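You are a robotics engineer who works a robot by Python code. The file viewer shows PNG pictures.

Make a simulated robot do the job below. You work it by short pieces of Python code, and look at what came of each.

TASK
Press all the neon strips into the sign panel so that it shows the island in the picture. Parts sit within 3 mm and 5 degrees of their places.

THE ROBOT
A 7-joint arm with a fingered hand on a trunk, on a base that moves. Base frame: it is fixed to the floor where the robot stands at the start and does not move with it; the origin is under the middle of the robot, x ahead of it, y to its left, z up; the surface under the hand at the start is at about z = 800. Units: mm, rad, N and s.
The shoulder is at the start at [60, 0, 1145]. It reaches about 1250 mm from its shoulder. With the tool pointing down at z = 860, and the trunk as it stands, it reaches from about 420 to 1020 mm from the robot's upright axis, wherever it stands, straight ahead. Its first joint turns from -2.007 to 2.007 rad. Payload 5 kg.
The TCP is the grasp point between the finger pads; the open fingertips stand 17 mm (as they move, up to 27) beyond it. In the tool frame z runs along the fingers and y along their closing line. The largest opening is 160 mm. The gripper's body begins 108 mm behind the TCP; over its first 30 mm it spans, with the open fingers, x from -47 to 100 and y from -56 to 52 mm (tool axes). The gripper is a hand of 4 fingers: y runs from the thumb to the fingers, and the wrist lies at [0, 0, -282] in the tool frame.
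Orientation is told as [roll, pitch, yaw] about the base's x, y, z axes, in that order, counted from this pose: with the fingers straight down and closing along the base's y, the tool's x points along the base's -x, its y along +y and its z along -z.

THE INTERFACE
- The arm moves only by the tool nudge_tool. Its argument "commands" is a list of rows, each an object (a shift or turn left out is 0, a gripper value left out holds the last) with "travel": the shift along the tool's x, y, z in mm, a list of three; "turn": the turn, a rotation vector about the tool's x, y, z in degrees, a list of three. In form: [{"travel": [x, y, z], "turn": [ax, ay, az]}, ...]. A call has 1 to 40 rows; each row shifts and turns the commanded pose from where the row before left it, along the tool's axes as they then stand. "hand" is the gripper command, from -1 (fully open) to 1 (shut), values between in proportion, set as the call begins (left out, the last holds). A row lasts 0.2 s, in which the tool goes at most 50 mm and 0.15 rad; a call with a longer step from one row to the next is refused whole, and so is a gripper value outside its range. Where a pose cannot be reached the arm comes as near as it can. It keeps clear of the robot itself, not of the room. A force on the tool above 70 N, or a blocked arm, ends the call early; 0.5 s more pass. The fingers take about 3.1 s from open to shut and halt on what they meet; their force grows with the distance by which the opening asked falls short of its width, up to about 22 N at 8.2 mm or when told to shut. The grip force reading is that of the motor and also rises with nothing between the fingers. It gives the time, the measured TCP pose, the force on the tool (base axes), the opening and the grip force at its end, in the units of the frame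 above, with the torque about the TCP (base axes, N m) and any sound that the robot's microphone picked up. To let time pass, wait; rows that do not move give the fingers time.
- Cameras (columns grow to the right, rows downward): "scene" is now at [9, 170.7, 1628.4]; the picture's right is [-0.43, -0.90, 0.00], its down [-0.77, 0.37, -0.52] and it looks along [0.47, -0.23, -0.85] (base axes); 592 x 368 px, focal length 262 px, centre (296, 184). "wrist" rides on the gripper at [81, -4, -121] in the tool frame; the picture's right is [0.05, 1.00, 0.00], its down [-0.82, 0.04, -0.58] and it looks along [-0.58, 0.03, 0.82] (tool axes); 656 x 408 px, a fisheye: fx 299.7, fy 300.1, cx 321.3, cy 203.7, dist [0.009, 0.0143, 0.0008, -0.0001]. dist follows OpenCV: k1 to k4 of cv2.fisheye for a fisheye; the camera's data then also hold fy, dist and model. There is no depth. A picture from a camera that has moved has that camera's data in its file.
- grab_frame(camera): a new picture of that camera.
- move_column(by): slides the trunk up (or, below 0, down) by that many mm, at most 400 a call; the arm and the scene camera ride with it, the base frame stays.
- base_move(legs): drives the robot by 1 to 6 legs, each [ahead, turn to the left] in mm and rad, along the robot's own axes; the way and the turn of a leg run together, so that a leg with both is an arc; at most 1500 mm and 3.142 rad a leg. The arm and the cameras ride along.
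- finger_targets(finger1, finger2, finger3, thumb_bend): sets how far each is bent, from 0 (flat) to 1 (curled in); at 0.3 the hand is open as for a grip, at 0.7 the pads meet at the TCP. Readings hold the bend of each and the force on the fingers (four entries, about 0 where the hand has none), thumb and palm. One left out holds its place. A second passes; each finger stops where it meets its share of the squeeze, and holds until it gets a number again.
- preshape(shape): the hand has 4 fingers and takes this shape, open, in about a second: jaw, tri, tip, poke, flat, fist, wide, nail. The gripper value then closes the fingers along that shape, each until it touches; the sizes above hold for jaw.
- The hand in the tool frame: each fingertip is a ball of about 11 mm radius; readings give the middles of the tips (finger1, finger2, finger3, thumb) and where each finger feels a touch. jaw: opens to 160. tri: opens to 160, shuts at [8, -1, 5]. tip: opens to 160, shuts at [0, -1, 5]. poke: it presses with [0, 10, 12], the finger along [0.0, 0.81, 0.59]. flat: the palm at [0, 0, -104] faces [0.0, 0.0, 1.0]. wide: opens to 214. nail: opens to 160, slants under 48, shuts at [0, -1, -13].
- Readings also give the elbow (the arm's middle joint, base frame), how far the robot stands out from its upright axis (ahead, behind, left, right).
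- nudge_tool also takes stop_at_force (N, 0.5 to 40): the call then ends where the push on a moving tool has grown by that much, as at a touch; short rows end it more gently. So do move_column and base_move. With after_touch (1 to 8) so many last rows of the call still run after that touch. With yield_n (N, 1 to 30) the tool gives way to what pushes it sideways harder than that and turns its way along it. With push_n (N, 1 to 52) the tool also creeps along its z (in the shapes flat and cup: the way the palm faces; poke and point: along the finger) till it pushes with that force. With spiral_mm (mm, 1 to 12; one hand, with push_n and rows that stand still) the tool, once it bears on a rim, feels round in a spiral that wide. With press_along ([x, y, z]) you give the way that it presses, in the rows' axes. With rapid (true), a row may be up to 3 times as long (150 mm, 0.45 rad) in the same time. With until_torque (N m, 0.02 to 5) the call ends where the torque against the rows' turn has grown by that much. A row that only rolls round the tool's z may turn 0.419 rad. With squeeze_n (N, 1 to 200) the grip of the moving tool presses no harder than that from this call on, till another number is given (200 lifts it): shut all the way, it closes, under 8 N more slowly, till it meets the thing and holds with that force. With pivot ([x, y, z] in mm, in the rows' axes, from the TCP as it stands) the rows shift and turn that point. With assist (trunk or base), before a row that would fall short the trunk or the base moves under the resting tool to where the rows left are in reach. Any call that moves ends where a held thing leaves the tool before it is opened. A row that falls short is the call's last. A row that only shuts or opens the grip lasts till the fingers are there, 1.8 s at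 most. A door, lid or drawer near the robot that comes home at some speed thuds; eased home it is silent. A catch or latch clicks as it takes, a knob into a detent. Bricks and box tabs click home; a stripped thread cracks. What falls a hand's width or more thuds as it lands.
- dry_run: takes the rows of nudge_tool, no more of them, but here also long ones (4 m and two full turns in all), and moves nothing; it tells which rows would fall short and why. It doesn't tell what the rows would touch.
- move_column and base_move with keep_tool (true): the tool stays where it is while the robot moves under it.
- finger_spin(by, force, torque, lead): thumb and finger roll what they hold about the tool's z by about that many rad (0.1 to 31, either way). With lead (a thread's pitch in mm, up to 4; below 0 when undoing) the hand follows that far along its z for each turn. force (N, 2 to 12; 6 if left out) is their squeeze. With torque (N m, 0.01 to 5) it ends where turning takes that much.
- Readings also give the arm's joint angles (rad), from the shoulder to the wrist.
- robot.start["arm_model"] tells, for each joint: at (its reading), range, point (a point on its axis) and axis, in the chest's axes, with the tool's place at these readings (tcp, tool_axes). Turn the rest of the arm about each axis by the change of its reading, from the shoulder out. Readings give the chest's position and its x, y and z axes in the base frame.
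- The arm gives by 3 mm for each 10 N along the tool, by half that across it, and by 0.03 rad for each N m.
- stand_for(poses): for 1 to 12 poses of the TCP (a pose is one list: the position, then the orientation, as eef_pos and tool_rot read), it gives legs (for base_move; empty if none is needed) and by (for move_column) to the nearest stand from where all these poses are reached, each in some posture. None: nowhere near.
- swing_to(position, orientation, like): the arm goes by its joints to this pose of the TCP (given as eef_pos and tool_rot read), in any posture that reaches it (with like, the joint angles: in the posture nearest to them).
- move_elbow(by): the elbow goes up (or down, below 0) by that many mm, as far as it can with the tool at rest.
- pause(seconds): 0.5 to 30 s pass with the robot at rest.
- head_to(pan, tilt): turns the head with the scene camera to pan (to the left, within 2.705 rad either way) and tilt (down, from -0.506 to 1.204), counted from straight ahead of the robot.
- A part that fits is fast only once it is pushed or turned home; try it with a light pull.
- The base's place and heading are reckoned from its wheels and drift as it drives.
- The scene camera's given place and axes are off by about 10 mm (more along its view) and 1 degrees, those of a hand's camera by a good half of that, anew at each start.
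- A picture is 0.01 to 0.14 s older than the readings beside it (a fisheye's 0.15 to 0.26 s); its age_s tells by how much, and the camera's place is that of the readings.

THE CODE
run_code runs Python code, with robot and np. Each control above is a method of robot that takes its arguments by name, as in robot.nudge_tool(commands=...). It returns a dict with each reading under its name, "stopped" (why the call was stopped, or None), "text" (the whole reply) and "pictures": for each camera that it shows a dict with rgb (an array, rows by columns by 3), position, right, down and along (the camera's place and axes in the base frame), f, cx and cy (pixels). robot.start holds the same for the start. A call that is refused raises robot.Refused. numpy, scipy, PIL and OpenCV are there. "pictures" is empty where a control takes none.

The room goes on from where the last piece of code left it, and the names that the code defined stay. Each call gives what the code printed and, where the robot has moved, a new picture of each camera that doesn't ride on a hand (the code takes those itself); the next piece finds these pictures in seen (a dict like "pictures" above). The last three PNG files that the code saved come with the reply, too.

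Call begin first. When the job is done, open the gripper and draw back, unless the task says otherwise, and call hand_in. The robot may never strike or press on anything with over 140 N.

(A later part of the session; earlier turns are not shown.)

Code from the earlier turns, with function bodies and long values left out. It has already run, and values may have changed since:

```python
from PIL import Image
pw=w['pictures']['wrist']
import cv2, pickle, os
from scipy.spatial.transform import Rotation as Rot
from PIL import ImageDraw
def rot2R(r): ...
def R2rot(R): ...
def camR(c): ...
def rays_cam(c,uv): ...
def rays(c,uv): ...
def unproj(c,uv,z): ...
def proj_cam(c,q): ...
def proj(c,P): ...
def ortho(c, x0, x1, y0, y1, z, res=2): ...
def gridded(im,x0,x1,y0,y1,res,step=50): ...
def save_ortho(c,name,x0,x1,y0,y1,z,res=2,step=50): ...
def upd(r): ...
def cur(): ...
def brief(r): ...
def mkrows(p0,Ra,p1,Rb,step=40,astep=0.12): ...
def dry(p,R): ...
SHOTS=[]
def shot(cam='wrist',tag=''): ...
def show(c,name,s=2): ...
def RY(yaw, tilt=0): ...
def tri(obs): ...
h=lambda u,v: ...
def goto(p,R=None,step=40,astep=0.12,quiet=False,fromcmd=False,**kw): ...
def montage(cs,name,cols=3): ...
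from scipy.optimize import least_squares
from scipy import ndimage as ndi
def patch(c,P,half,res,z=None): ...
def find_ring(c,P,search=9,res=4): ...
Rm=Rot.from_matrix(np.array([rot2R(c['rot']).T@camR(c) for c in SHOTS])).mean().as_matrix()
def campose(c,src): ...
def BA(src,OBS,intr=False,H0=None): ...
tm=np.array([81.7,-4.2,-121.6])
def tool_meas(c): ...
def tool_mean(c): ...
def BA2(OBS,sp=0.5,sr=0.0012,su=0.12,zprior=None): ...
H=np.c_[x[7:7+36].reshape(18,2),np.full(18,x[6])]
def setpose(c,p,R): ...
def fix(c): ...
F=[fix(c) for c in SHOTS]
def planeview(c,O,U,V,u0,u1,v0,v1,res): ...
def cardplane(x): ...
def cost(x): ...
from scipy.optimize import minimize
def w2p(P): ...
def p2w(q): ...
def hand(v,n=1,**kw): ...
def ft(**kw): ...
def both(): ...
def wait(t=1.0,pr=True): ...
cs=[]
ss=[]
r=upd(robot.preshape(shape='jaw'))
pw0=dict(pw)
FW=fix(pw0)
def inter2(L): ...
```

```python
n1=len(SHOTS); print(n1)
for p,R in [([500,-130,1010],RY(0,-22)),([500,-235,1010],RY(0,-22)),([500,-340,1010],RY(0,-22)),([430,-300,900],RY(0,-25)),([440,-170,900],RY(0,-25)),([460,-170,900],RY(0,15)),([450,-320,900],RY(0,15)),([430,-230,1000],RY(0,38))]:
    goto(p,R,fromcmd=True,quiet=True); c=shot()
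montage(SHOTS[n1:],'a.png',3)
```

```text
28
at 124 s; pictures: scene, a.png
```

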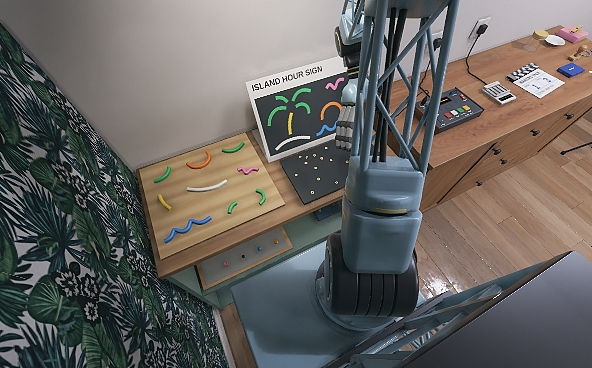

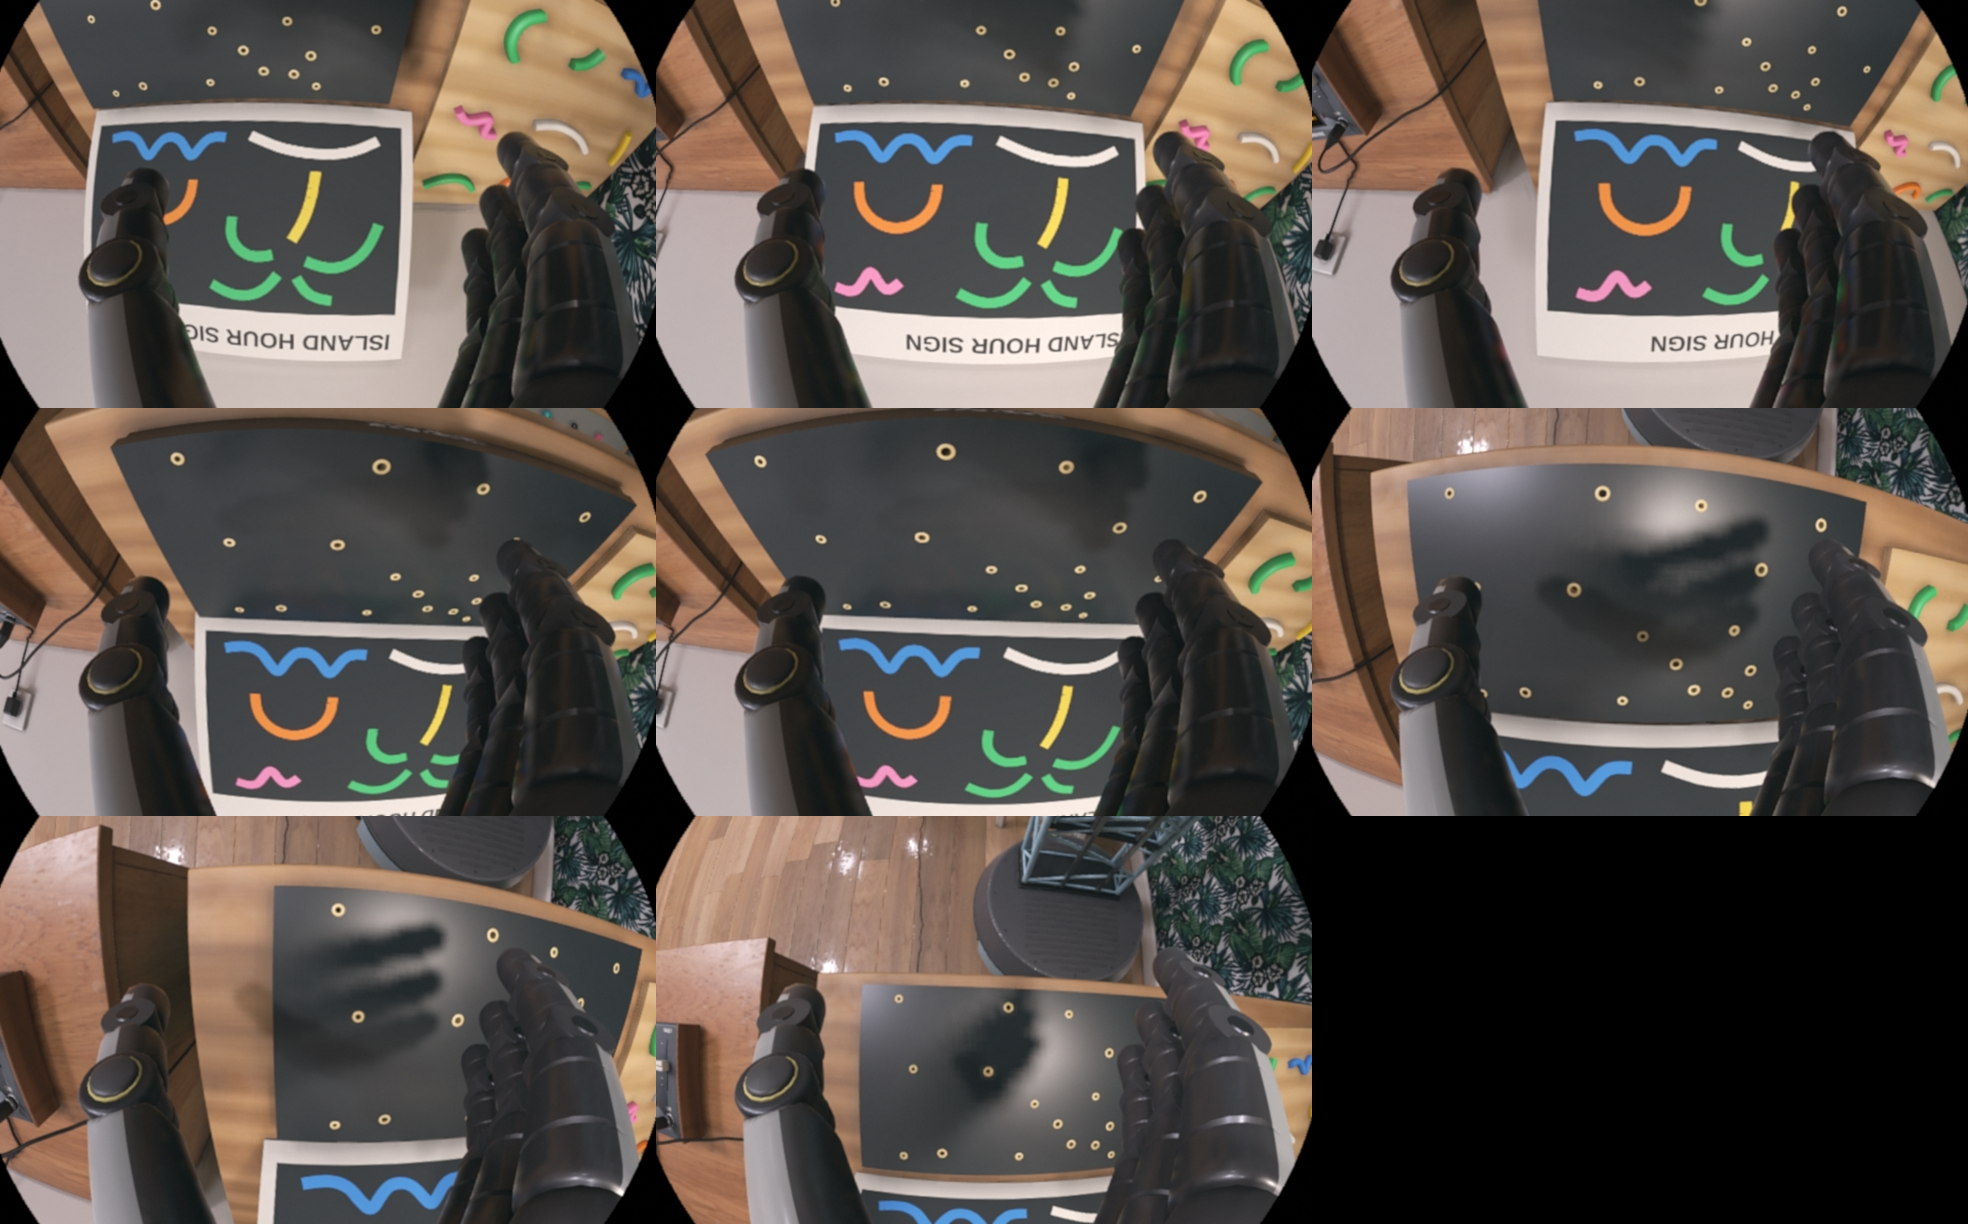

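```python
OBS=[]
for k,c in enumerate(SHOTS):
    if 19<=k<28: continue
    cf=fix(c); o=[]
    for j,P in enumerate(H):
        dist=np.linalg.norm(P-cf['position']); 
        if (cf['position'][2]-P[2])/dist<0.55: continue
        f=find_ring(cf,P,search=5)
        if f and f[1]>0.85: o.append((k,j,f[0]))
    if len(o)>=4: OBS+=o
x,K,e=BA2(OBS,sp=0.45,sr=0.0007,su=0.08)
CAL={'Rc':Rm@Rot.from_rotvec(x[:3]).as_matrix(),'tc':tm+x[3:6]}
H=np.c_[x[7:7+36].reshape(18,2),np.full(18,x[6])]; print(H); ZP=x[6]
F=[fix(c) for c in SHOTS]
for i,k in enumerate(K):
    p,R=tool_mean(SHOTS[k]); F[k]=setpose(SHOTS[k],p+e[i,:3]*0.45,Rot.from_rotvec(e[i,3:]*0.0007).as_matrix()@R)
print(K)
def norm(im):
    g=im.max(2); g=ndi.gaussian_filter(g,1.2); return (g-g.mean())/g.std()
def cost(x):
    a=[norm(planeview(F[k],*cardplane(x),40,280,0,200,1).astype(float)) for k in (28,29,2,8)]
    b=[norm(planeview(F[k],*cardplane(x),210,365,10,200,1).astype(float)) for k in (29,30,31)]
    return np.std(a,0).mean()+np.std(b,0).mean()
s=minimize(cost,[59.3,-1,-2],method='Nelder-Mead',options={'initial_simplex':[[59.3,-1,-2],[60.3,-1,-2],[59.3,0,-2],[59.3,-1,0]],'xatol':0.01,'fatol':1e-5}); print(s.x,s.fun)
CP=cardplane(s.x)
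cv={k:planeview(F[k],*CP,-20,410,-20,240,4) for k in (28,29,30)}
Image.fromarray(cv[28]).save('a.png');Image.fromarray(cv[30]).save('b.png')
```

```text
rms 0.061114345356251445 rot [ 0.11 -0.09  0.37] [0.02 0.02 0.03] t [-4.47 -2.86 11.05] [0.18 0.19 0.36] z 824.5398255726756 0.3683853423935932
pose err rms [0.91 0.71 1.11 0.88 0.74 0.98]
[[ 396.6  -387.45  824.54]
 [ 402.07 -271.58  824.54]
 [ 406.69 -205.    824.54]
 [ 408.52 -106.35  824.54]
 [ 448.27 -154.56  824.54]
 [ 469.58 -369.27  824.54]
 [ 469.58 -290.75  824.54]
 [ 503.78 -239.97  824.54]
 [ 497.22 -169.02  824.54]
 [ 500.99  -89.12  824.54]
 [ 527.21 -212.3   824.54]
 [ 533.53 -147.26  824.54]
 [ 552.11 -194.34  824.54]
 [ 555.53 -163.87  824.54]
 [ 569.83 -141.04  824.54]
 [ 564.   -253.57  824.54]
 [ 561.55 -337.42  824.54]
 [ 567.4  -379.95  824.54]]
[0, 1, 2, 3, 4, 5, 6, 7, 8, 9, 10, 11, 12, 13, 14, 17, 28, 29, 30, 31, 32, 33, 34, 35]
[60.04 -0.6   4.02] 0.03903617296705621
at 124 s; pictures: a.png, b.png
```

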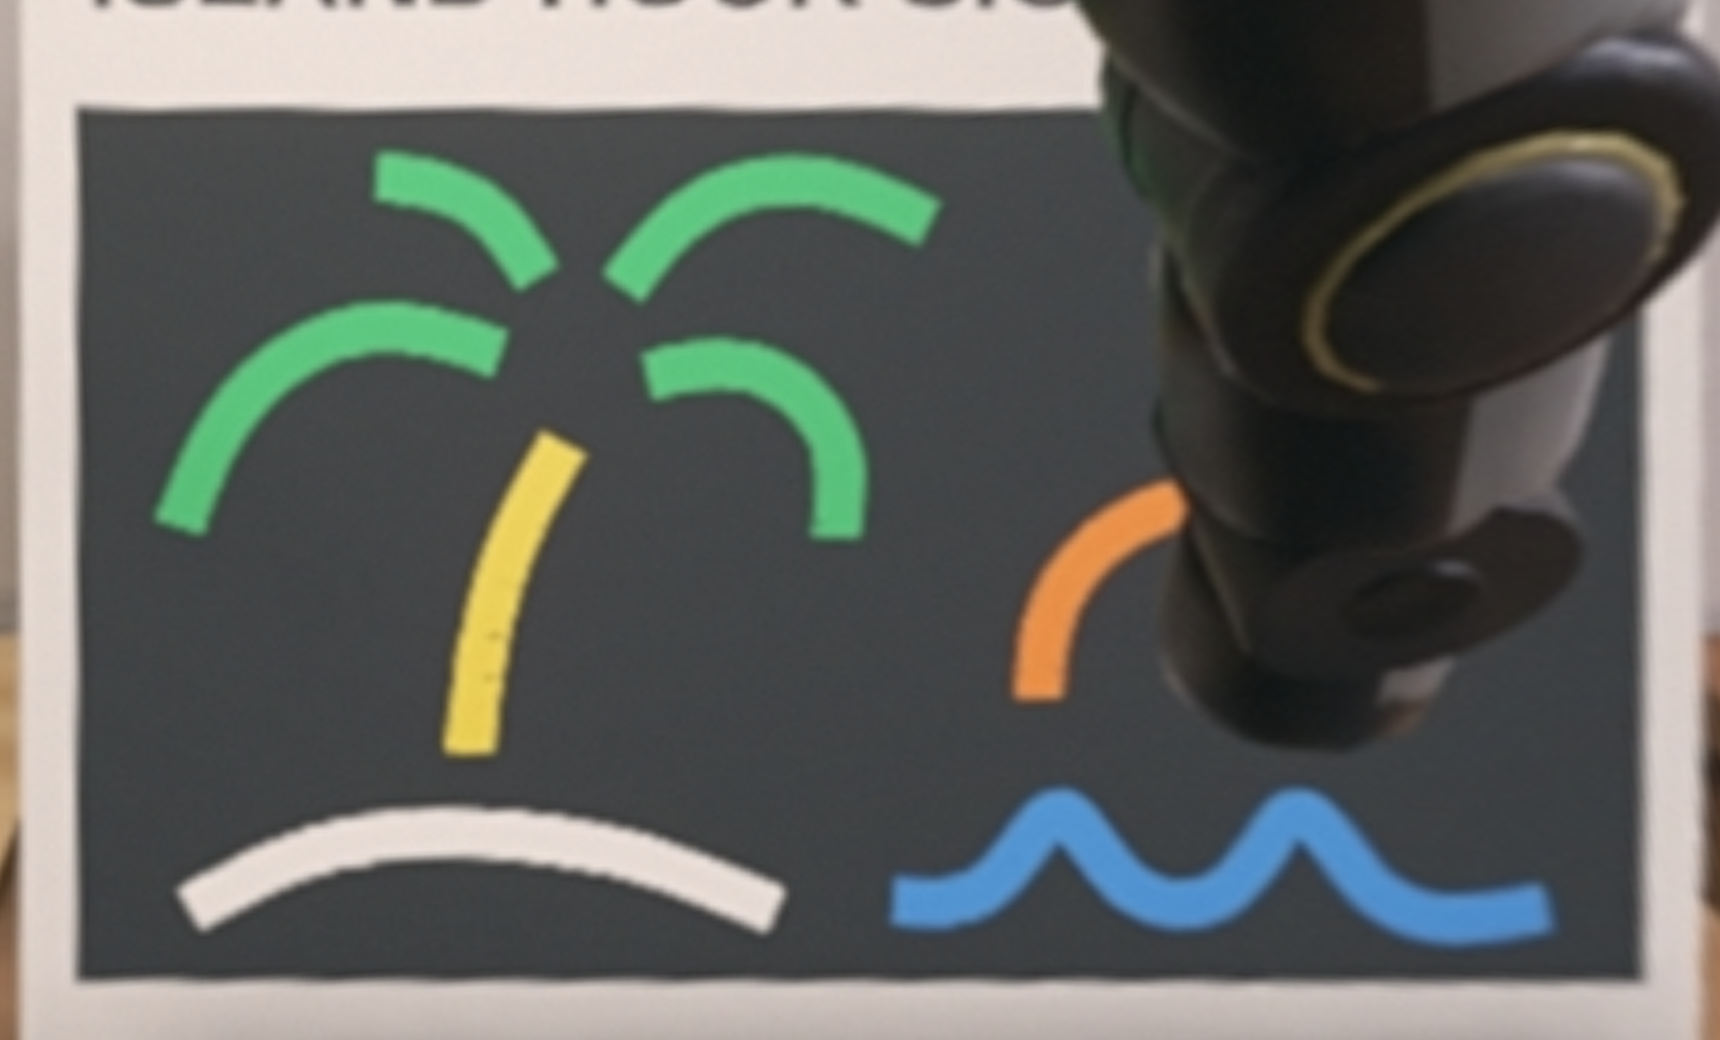

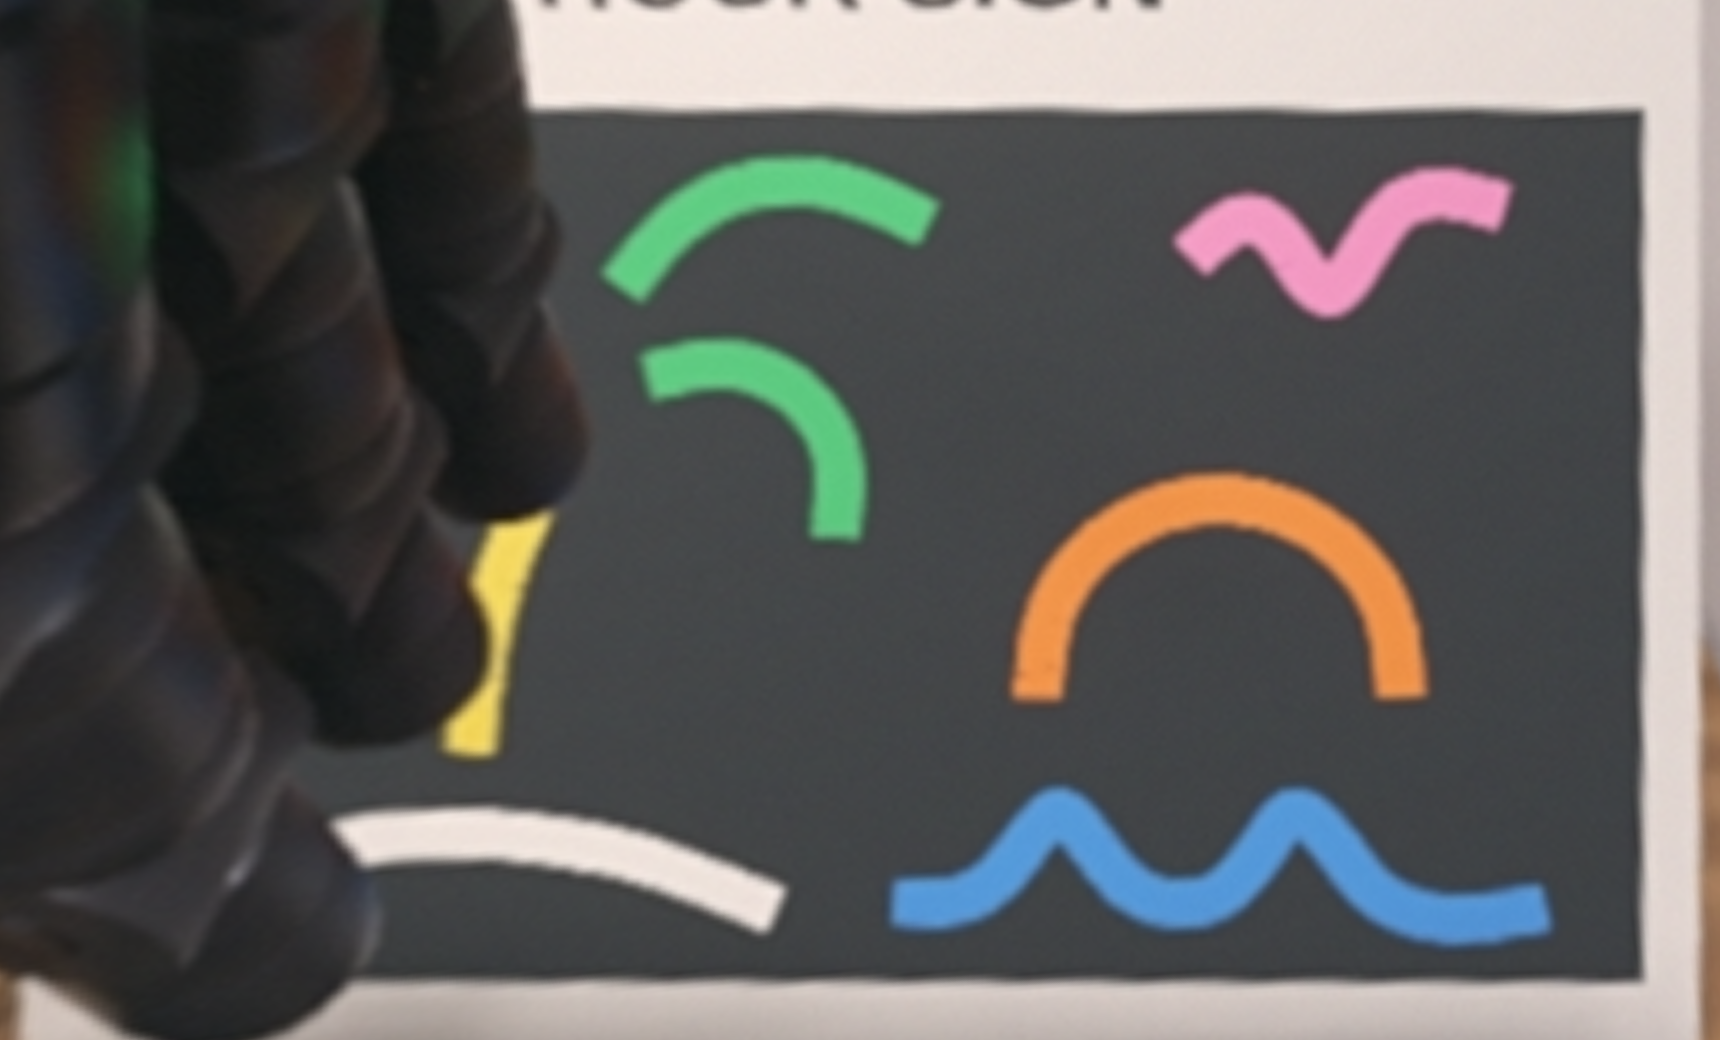

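```python
from scipy.interpolate import splprep, splev, BSpline, make_lsq_spline, CubicSpline
from scipy.spatial import cKDTree
init={ # rough centre lines in card px, first hole = big one
'blue':(29,[(893,902),(950,902),(1000,873),(1060,812),(1120,872),(1178,905),(1240,872),(1298,812),(1360,872),(1420,914),(1480,917),(1548,908)],(1,0)),
'white':(28,[(190,912),(300,858),(460,832),(620,852),(778,910)],(3,2)),
'orange':(29,[(1038,700),(1052,612),(1120,530),(1220,498),(1320,530),(1386,612),(1402,698)],(6,5)),
'yellow':(28,[(470,755),(480,650),(510,545),(565,442)],(4,8)),
'pink':(30,[(1190,258),(1220,230),(1250,217),(1290,255),(1328,295),(1370,245),(1410,200),(1455,194),(1506,209)],(16,17)),
'gsmall':(28,[(540,279),(500,225),(440,187),(376,177)],(13,14)),
'gmid':(29,[(622,288),(690,212),(790,180),(865,194),(931,224)],(12,15)),
'gcurl':(29,[(647,376),(720,363),(795,392),(836,460),(836,540)],(10,7)),
'glong':(28,[(502,354),(390,326),(290,358),(220,435),(180,528)],(11,9))}
def resample(P,n=None,ds=None):
    s=np.r_[0,np.cumsum(np.linalg.norm(np.diff(P,axis=0),axis=1))]
    if n is None: n=int(round(s[-1]/ds))+1
    t=np.linspace(0,s[-1],n); return np.c_[np.interp(t,s,P[:,0]),np.interp(t,s,P[:,1])]
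def tang(P):
    T=np.gradient(P,axis=0); return T/np.linalg.norm(T,axis=1,keepdims=True)
def smooth(P,nk,w=None,n=200):
    s=np.r_[0,np.cumsum(np.linalg.norm(np.diff(P,axis=0),axis=1))]; s/=s[-1]
    t=np.r_[[0]*3,np.linspace(0,1,nk),[1]*3]
    return make_lsq_spline(s,P,t,3)(np.linspace(0,1,n))
CLc={}
I=Image.fromarray(cv[29]);d=ImageDraw.Draw(I)
for nm,(k,pts,hs) in init.items():
    g=cv[k].astype(float).max(2)
    pts=np.array(pts,float); s=np.r_[0,np.cumsum(np.linalg.norm(np.diff(pts,axis=0),axis=1))]
    C=resample(CubicSpline(s,pts)(np.linspace(0,s[-1],400)),200)
    fg=np.median(ndi.map_coordinates(g,[C[:,1],C[:,0]],order=1)); thr=(fg+70)/2
    lab,_=ndi.label(ndi.binary_closing(g>thr,iterations=3)); m=lab==lab[int(C[100,1]),int(C[100,0])]
    cn=max(cv2.findContours(m.astype(np.uint8),cv2.RETR_EXTERNAL,cv2.CHAIN_APPROX_NONE)[0],key=len)[:,0].astype(float)
    nk={'blue':16,'pink':10}.get(nm,4 if nm!='orange' else 6)
    t=np.r_[[0]*3,np.linspace(0,1,nk),[1]*3]; u=np.linspace(0,1,200)
    c0=make_lsq_spline(u,C,t,3).c; B=BSpline.design_matrix(np.linspace(0,1,800),t,3).toarray()
    def res(x):
        Cc=B@x[1:].reshape(-1,2); T=tang(Cc)
        dd,ii=cKDTree(Cc).query(cn); v=cn-Cc[ii]
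        lat=np.abs(v[:,0]*T[ii,1]-v[:,1]*T[ii,0])-x[0]
        e0=-(cn-Cc[0])@T[0]; e1=(cn-Cc[-1])@T[-1]
        sd=np.where(ii<80,np.maximum(lat,e0),np.where(ii>720,np.maximum(lat,e1),lat))
        sp=np.linalg.norm(np.diff(Cc[::20],axis=0),axis=1)
        return np.r_[sd,(sp-sp.mean())*1.0]
    sol=least_squares(res,np.r_[25,c0.ravel()],loss='soft_l1',diff_step=1e-4)
    C=resample(B@sol.x[1:].reshape(-1,2),200); CLc[nm]=C
    print(nm,'halfw',sol.x[0],'rms',np.sqrt(np.mean(sol.fun**2)))
    d.line([tuple(p) for p in C],fill=(255,0,0),width=2)
I.save('a.png')
HOLES={nm:v[2] for nm,v in init.items()}
def c2w(C,x):
    s,th,tx,ty=x; q=np.c_[-(C[:,1]-544.5),-(C[:,0]-860)]/4*s
    return q@np.array([[np.cos(th),np.sin(th)],[-np.sin(th),np.cos(th)]])+[tx,ty]
def res(x):
    r=[]
    for nm in CLc:
        C=resample(c2w(CLc[nm],x),2000);T=tang(C)
        for j in HOLES[nm]:
            i=np.linalg.norm(C-H[j,:2],axis=1).argmin(); v=H[j,:2]-C[i]; r.append(v[0]*T[i,1]-v[1]*T[i,0])
    return np.array(r)
sol=least_squares(res,[0.942,0,484.3,-245],x_scale=[0.01,0.01,1,1]); print(sol.x,sol.fun)
CL={nm:resample(c2w(CLc[nm],sol.x),ds=0.5) for nm in CLc}
for nm in CL:
    C=CL[nm]; L=np.linalg.norm(np.diff(C,axis=0),axis=1).sum()
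    ii=[np.linalg.norm(C-H[j,:2],axis=1).argmin() for j in HOLES[nm]]
    print(nm,'len %.1f'%L,'peg s',np.array(ii)*L/(len(C)-1),'from end %.1f'%(L-ii[1]*L/(len(C)-1)),'spacing %.1f'%np.linalg.norm(H[HOLES[nm][0]]-H[HOLES[nm][1]]))
```

```text
blue halfw 24.347022583522605 rms 0.6591817735653686
white halfw 24.250320735400766 rms 0.7040503353883751
orange halfw 24.471437593487686 rms 0.5716306165740197
yellow halfw 24.63207459175698 rms 0.6150521820386038
pink halfw 24.642738581433488 rms 0.6122633478241134
gsmall halfw 24.313483040628476 rms 0.6071601776667263
gmid halfw 24.446195355622134 rms 0.521999681056257
gcurl halfw 24.384260219982554 rms 0.598242757519726
glong halfw 24.197169287371324 rms 0.5655854554388545
[   0.94    0.    484.58 -245.21] [ 0.06  0.04 -0.18 -0.01  0.03  0.08  0.14  0.02 -0.2   0.03  0.04 -0.14  0.15  0.01 -0.16  0.04 -0.18  0.13]
blue len 189.5 peg s [ 18.5  169.47] from end 20.0 spacing 116.0
white len 144.8 peg s [ 21.97 122.82] from end 22.0 spacing 98.7
orange len 142.6 peg s [ 21.51 121.08] from end 21.5 spacing 78.5
yellow len 77.3 peg s [12.96 64.3 ] from end 13.0 spacing 51.0
pink len 95.8 peg s [17.96 78.32] from end 17.5 spacing 42.9
gsmall len 47.5 peg s [ 9.51 37.52] from end 10.0 spacing 26.9
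gmid len 83.9 peg s [ 8.99 75.42] from end 8.5 spacing 60.4
gcurl len 74.5 peg s [17.49 56.97] from end 17.5 spacing 36.3
glong len 100.4 peg s [13.49 87.44] from end 13.0 spacing 66.6
at 124 s; pictures: a.png
```

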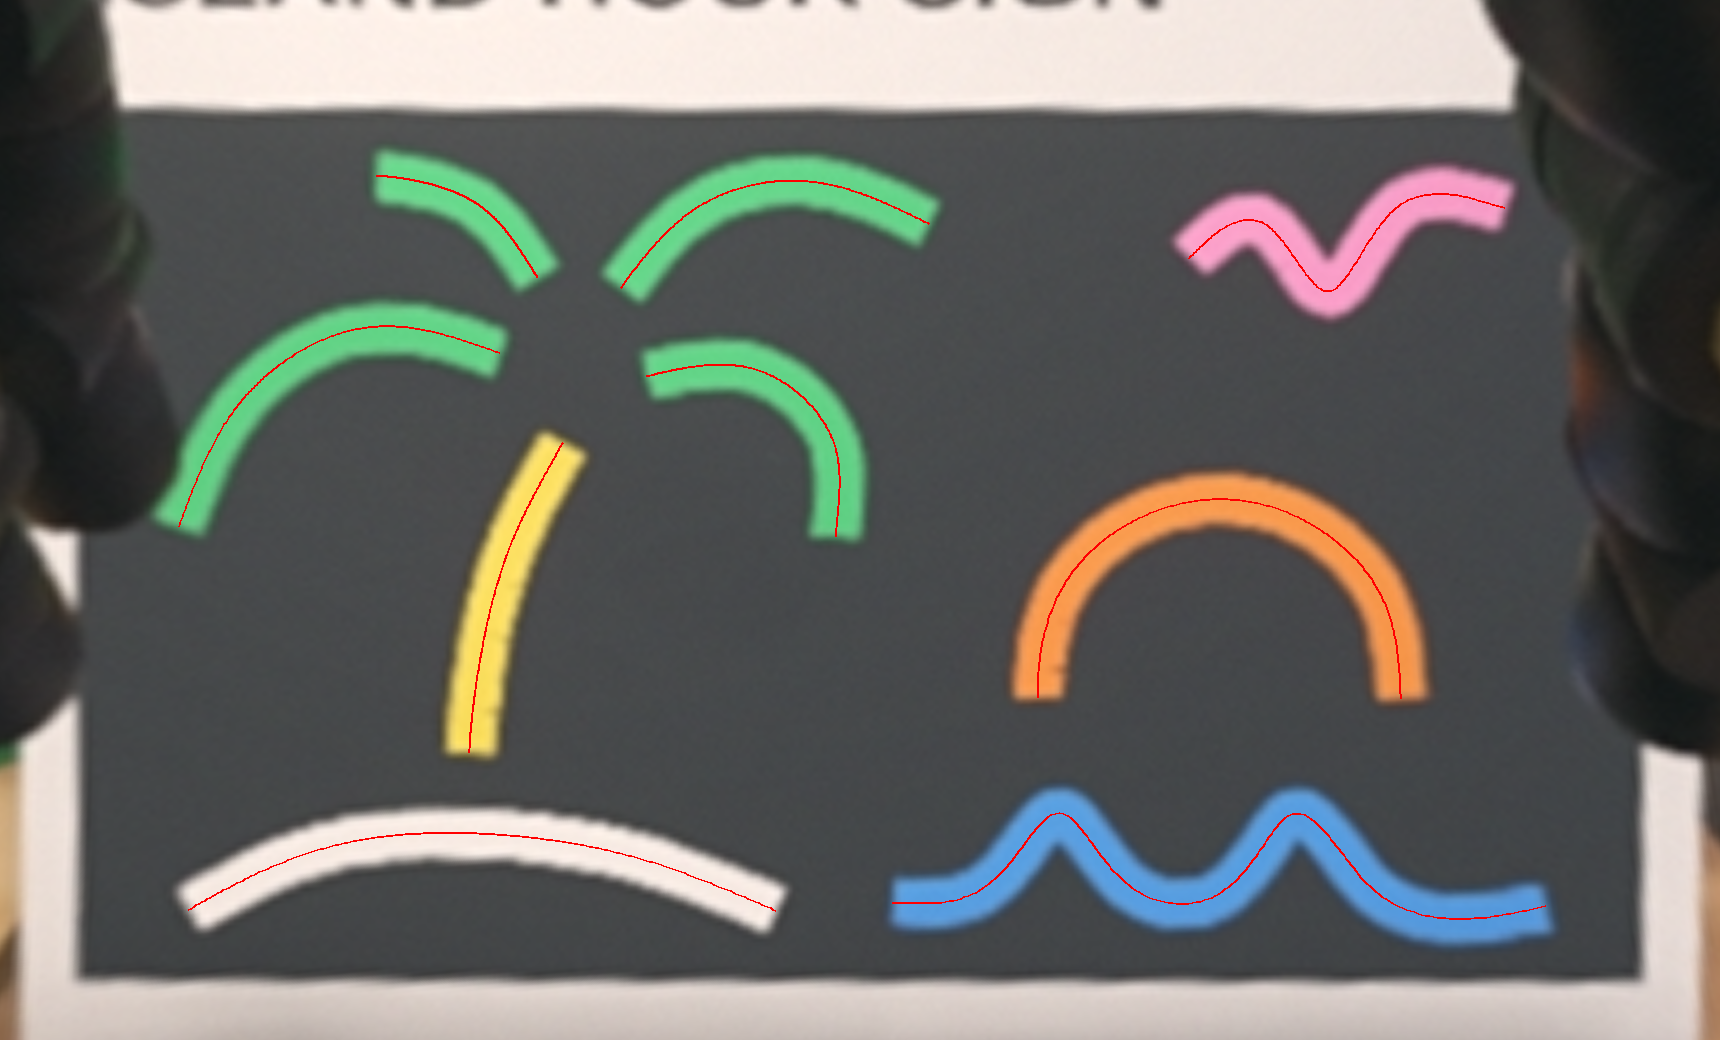

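```python
# strip frame: origin midway between the pegs, axes as the base's when in place, z=0 at the strip's underside
ORG={nm:(H[HOLES[nm][0],:2]+H[HOLES[nm][1],:2])/2 for nm in CL}
LOC={nm:CL[nm]-ORG[nm] for nm in CL}
PEG={nm:np.c_[H[list(HOLES[nm]),:2]-ORG[nm],[0,0]] for nm in CL}
SEC={'w':5.6,'h':7.0,'e':2.0}
def verts(nm,sec=None,nc=24):
    sec=sec or SEC
    C=resample(LOC[nm],ds=1.0); T=tang(C); N=np.c_[-T[:,1],T[:,0]]
    a=np.arange(nc)*2*np.pi/nc; ex=2/sec['e']
    u=np.sign(np.cos(a))*np.abs(np.cos(a))**ex*sec['w']; v=np.sign(np.sin(a))*np.abs(np.sin(a))**ex*sec['h']+sec['h']
    V=np.zeros((len(C),nc,3)); V[...,:2]=C[:,None]+N[:,None]*u[None,:,None]; V[...,2]=v
    return V
def silhouette(c,Vw,ss=6):
    ns,nc,_=Vw.shape; uv=proj(c,Vw.reshape(-1,3)).reshape(ns,nc,2)
    lo=np.floor(uv.reshape(-1,2).min(0))-4; hi=np.ceil(uv.reshape(-1,2).max(0))+4
    if (hi-lo).max()>700: return None
    m=np.zeros((int((hi[1]-lo[1])*ss),int((hi[0]-lo[0])*ss)),np.uint8); q=(uv-lo)*ss
    for i in range(ns-1):
        hull=cv2.convexHull(np.round(q[i:i+2].reshape(-1,2)*16).astype(np.int32)); cv2.fillConvexPoly(m,hull,1,shift=4)
    dt=cv2.distanceTransform(m,cv2.DIST_L2,5)-cv2.distanceTransform(1-m,cv2.DIST_L2,5); ds=cv2.GaussianBlur(dt,(0,0),3)
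    qq=q.reshape(-1,2); dv=ndi.map_coordinates(dt,[qq[:,1],qq[:,0]],order=1)
    idx=np.where(dv<2.0)[0]
    gy,gx=np.gradient(ds); n=-np.c_[ndi.map_coordinates(gx,[qq[idx,1],qq[idx,0]],order=1),ndi.map_coordinates(gy,[qq[idx,1],qq[idx,0]],order=1)]
    nn=np.linalg.norm(n,axis=1); ok=nn>0.85; idx=idx[ok]; n=n[ok]/nn[ok,None]
    # keep the outermost vertex per ring side (all on the end rings)
    ring=idx//nc; keep=np.ones(len(idx),bool); P=uv.reshape(-1,2)
    for a in range(len(idx)):
        if ring[a] in(0,ns-1): continue
        o=P[ring[a]*nc:(ring[a]+1)*nc]@n[a]
        keep[a]=o.argmax()==idx[a]%nc
    return idx[keep],n[keep]
WOOD=np.array([190,148,100.])
COL={'blue':[65,120,190],'white':[215,200,190],'orange':[220,115,55],'yellow':[212,178,55],'pink':[225,125,165],'g':[70,160,90]}
def colof(nm): return np.array(COL['g' if nm[0]=='g' else nm],float)
def feat(c,nm,bg='wood'):
    col=colof(nm); im=c['rgb'].astype(np.float32)
    b=WOOD if bg=='wood' else np.array([1,1,1.03])
    b=b/np.linalg.norm(b); w=col-(col@b)*b
    if bg!='wood' and nm=='white': w=col.copy()
    return im@(w/(w@col)).astype(np.float32)
def edges(c,f,uv,n,rng,nm=None,darkrej=True):
    t=np.arange(-rng-2,rng+2.01,0.25); P=uv[:,None]+n[:,None]*t[None,:,None]
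    pr=ndi.map_coordinates(f,[P[...,1],P[...,0]],order=3,mode='nearest'); g=-ndi.gaussian_filter1d(pr,2.0,axis=1,order=1)*4
    gi=g[:,8:-8]; i=gi.argmax(1)+8; a=np.arange(len(uv))
    den=g[a,i-1]-2*g[a,i]+g[a,i+1]; off=t[i]+0.25*0.5*(g[a,i-1]-g[a,i+1])/np.where(np.abs(den)<1e-9,-1e-9,den)
    ok=(i>8)&(i<len(t)-9)&(g[a,i]>0.07)&(pr[a,i-8]>0.25)&(pr[a,i+8]<0.5*pr[a,i-8])
    ok&=(uv[:,0]>4)&(uv[:,0]<651)&(uv[:,1]>4)&(uv[:,1]<403)
    E=uv+n*off[:,None]
    if darkrej:
        O=E+n*4; br=ndi.map_coordinates(c['rgb'][...,0].astype(np.float32)-c['rgb'][...,2],[O[:,1],O[:,0]],order=1); ok&=br>25
    if 'mask' in c:
        ok&=ndi.map_coordinates(c['mask'].astype(np.float32),[E[:,1],E[:,0]],order=0)<0.5
    return E,ok
def xf(pose,V):
    R,t=pose; return V@R.T+t
def planar(x,y,z,th): return Rot.from_euler('z',th,degrees=True).as_matrix(),np.array([x,y,z],float)
def corr(nm,pose,cams,rng,bg='wood',sec=None):
    V=verts(nm,sec); out=[]
    for c in cams:
        Vw=xf(pose,V); uc=proj(c,pose[1])[0]
        if not(-60<uc[0]<716 and -60<uc[1]<468): continue
        s=silhouette(c,Vw)
        if s is None: continue
        idx,n=s; uv=proj(c,Vw.reshape(-1,3)[idx])
        E,ok=edges(c,feat(c,nm,bg),uv,n,rng,darkrej=(bg=='wood'))
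        if ok.sum()>15: out.append((c,idx[ok],n[ok],E[ok]))
    return out
def resid(nm,pose,cr,sec=None):
    V=xf(pose,verts(nm,sec)).reshape(-1,3)
    return np.concatenate([((proj(c,V[i])-E)*n).sum(1) for c,i,n,E in cr])
# rough start from the strips' end points (start, end) in the top view
ends={'blue':((460,398),(477,242)),'white':((592,147),(620,284)),'orange':((763,170),(738,256)),'yellow':((566,355),(640,381)),'pink':((620,92),(590,27)),
'gsmall':((492,146),(464,181)),'gmid':((747,321),(707,385)),'gcurl':((509,65),(450,76)),'glong':((743,113),(743,27))}
def from_ends(nm,a,b):
    A,B=LOC[nm][0],LOC[nm][-1]; a=np.array(a,float);b=np.array(b,float)
    th=np.degrees(np.arctan2(*(b-a)[::-1])-np.arctan2(*(B-A)[::-1])); R=planar(0,0,0,th)[0][:2,:2]
    t=(a+b)/2-R@(A+B)/2; return np.array([t[0],t[1],810,(th+180)%360-180])
BP={nm:from_ends(nm,*ends[nm]) for nm in ends}
I=Image.fromarray(ortho(F[0],420,790,-10,430,817,3.5)); d=ImageDraw.Draw(I)
for nm in BP:
    C=xf(planar(*BP[nm]),np.c_[LOC[nm],np.zeros(len(LOC[nm]))]); d.line([((430-p[1])*3.5,(790-p[0])*3.5) for p in C],fill=(255,0,0),width=2); print(nm,BP[nm])
I.save('a.png')
```

```text
blue [467.82 320.47 810.     6.47]
white [596.76 216.76 810.   168.43]
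orange [ 730.3   207.13  810.   -163.71]
yellow [602.16 370.42 810.    36.01]
pink [610.86  56.96 810.   -34.02]
gsmall [481.36 165.86 810.    70.66]
gmid [ 722.35  350.12  810.   -159.87]
gcurl [476.7   57.24 810.   -60.23]
glong [733.8   70.21 810.   151.66]
at 124 s; pictures: a.png
```

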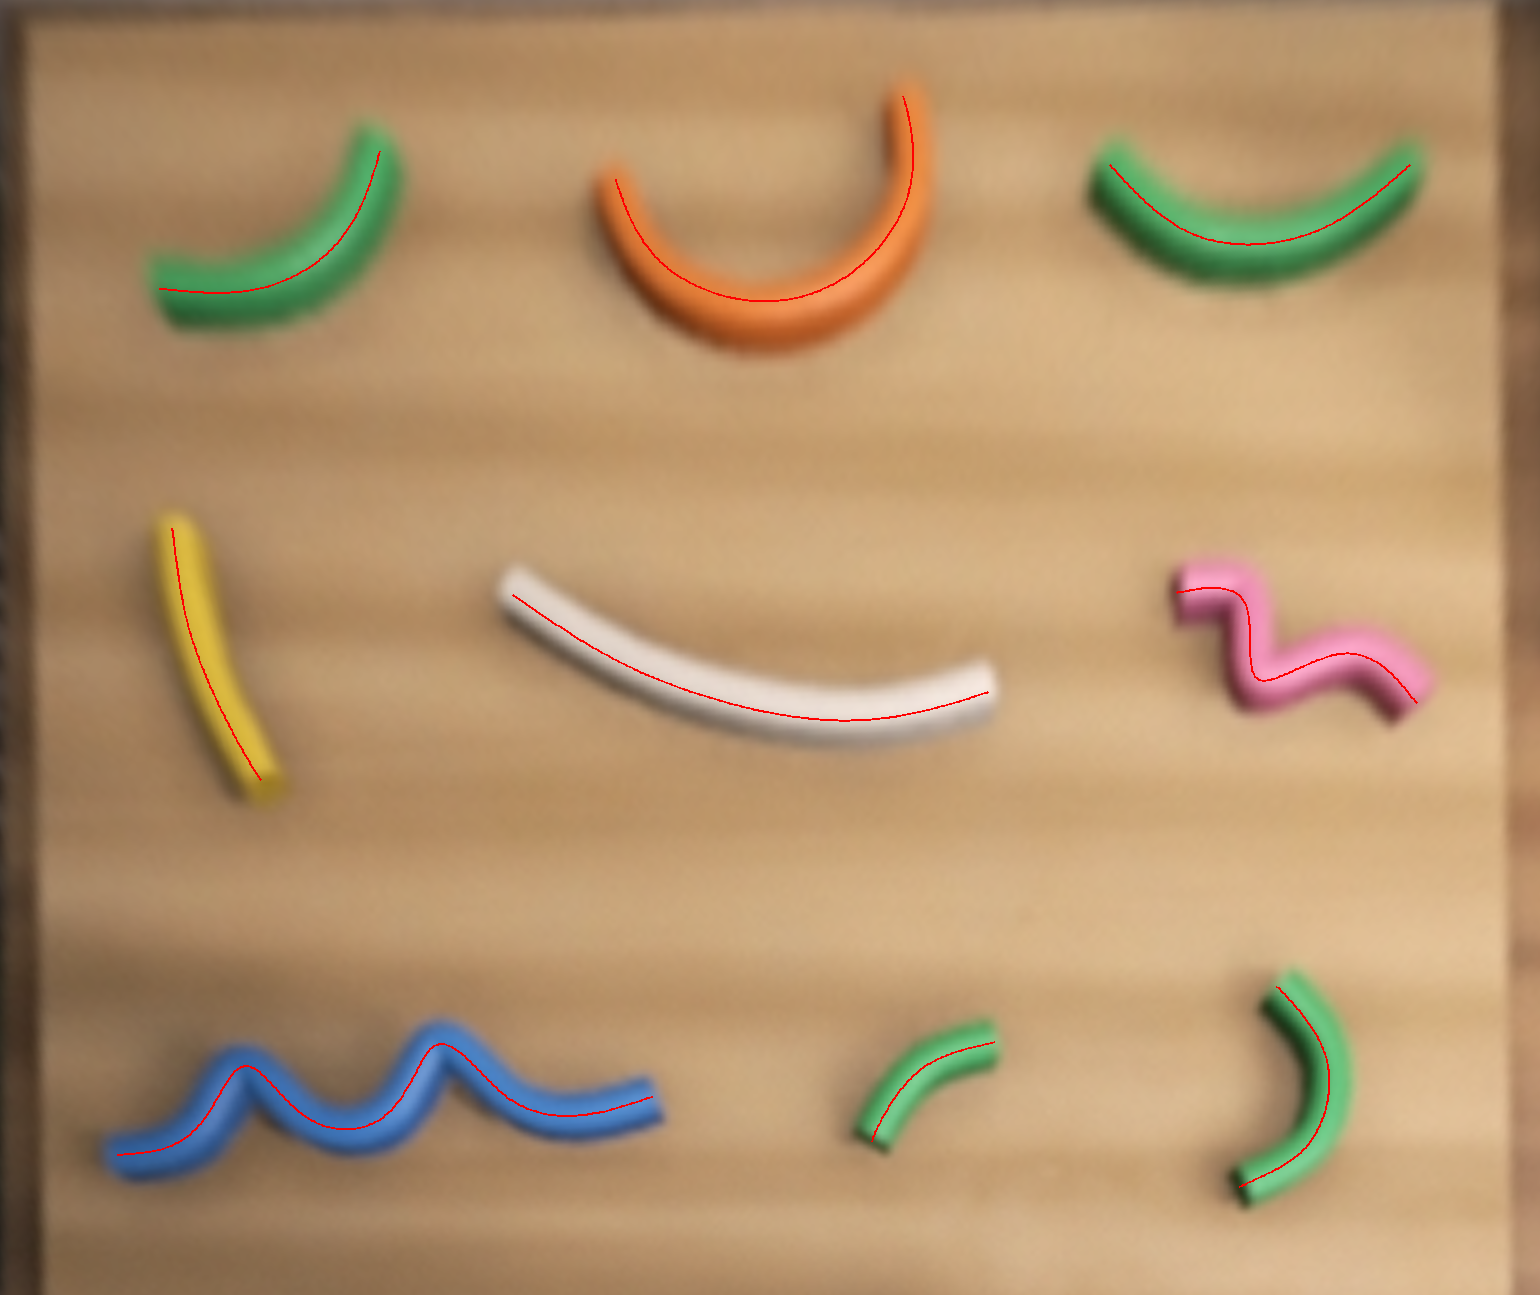

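```python
FW=fix(pw0)
cams=[F[k] for k in (0,1,13,14,15,16,17,18)]+[FW]
def fit_planar(nm,x0,cams,rngs=(4,2.5,2),bg='wood',fixz=None,verbose=True):
    x=np.array(x0,float)
    for rng in rngs:
        cr=corr(nm,planar(*x),cams,rng,bg)
        if fixz is None:
            s=least_squares(lambda v:resid(nm,planar(*v),cr),x,loss='cauchy',f_scale=0.5); x=s.x
        else:
            s=least_squares(lambda v:resid(nm,planar(v[0],v[1],fixz,v[2]),cr),x[[0,1,3]],loss='cauchy',f_scale=0.5); x=np.array([s.x[0],s.x[1],fixz,s.x[2]])
    if verbose: print(nm,x,'n',[len(c[1]) for c in cr],'mad %.2f'%np.median(np.abs(s.fun)))
    return x,cr
CR={}
for it in range(2):
    for nm in BP: BP[nm],CR[nm]=fit_planar(nm,BP[nm],cams,verbose=it==1)
    names=list(BP)
    def f(v):
        sec={'w':v[0],'h':v[1],'e':v[2]}
        return np.concatenate([resid(nm,planar(BP[nm][0],BP[nm][1],BP[nm][2]+SEC['h']-v[1],BP[nm][3]),CR[nm],sec) for nm in names])
    s=least_squares(f,[SEC['w'],SEC['h'],SEC['e']],loss='cauchy',f_scale=0.5); print('section',s.x)
    for nm in names: BP[nm][2]+=SEC['h']-s.x[1]
    SEC.update(w=s.x[0],h=s.x[1],e=s.x[2])
def overlay(c,items,name=None,s=4,crop=None,pegs=True):
    I=Image.fromarray(c['rgb']).resize((656*s,408*s),Image.BICUBIC); d=ImageDraw.Draw(I); U=[]
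    for nm,pose in items:
        Vw=xf(pose,verts(nm)); sl=silhouette(c,Vw)
        if sl is None: continue
        uv=(proj(c,Vw.reshape(-1,3)[sl[0]])+0.5)*s; U.append(uv)
        for p in uv: d.ellipse([p[0]-1,p[1]-1,p[0]+1,p[1]+1],fill=(255,0,0) if nm not in('orange','pink') else (0,255,255))
    if crop:
        U=np.vstack(U); lo=np.maximum(U.min(0)-crop*s,0); hi=np.minimum(U.max(0)+crop*s,[656*s,408*s]); I=I.crop((int(lo[0]),int(lo[1]),int(hi[0]),int(hi[1])))
    if name: I.save(name)
    return I
overlay(F[18],[(nm,planar(*BP[nm])) for nm in BP],'a.png',3)
```

```text
section [5.53 6.2  2.97]
blue [467.1  318.61 813.02   6.75] n [366, 220, 311, 213, 319, 32, 312, 262, 358] mad 0.41
white [597.13 216.75 812.96 168.41] n [276, 280, 280, 276, 259, 313, 316, 228, 219] mad 0.41
orange [ 724.56  207.41  811.95 -163.87] n [318, 318, 321, 312, 311, 300, 309, 326, 316] mad 0.48
yellow [599.59 367.67 811.7   35.63] n [184, 151, 178, 51, 184] mad 0.34
pink [609.52  57.3  812.61 -33.93] n [171, 188, 186, 174, 41, 113, 193, 180] mad 0.38
gsmall [480.6  166.4  812.34  72.91] n [108, 117, 122, 120, 80, 42, 75, 110, 108] mad 0.41
gmid [ 720.73  348.52  813.13 -159.96] n [197, 195, 193, 107, 196] mad 0.40
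gcurl [476.33  57.64 812.37 -60.51] n [149, 174, 175, 94, 79, 59, 68, 106, 114] mad 0.29
glong [730.22  72.21 813.03 150.78] n [198, 224, 209, 223, 206, 224, 88] mad 0.22
section [5.44 5.86 4.25]
at 124 s; pictures: a.png
```

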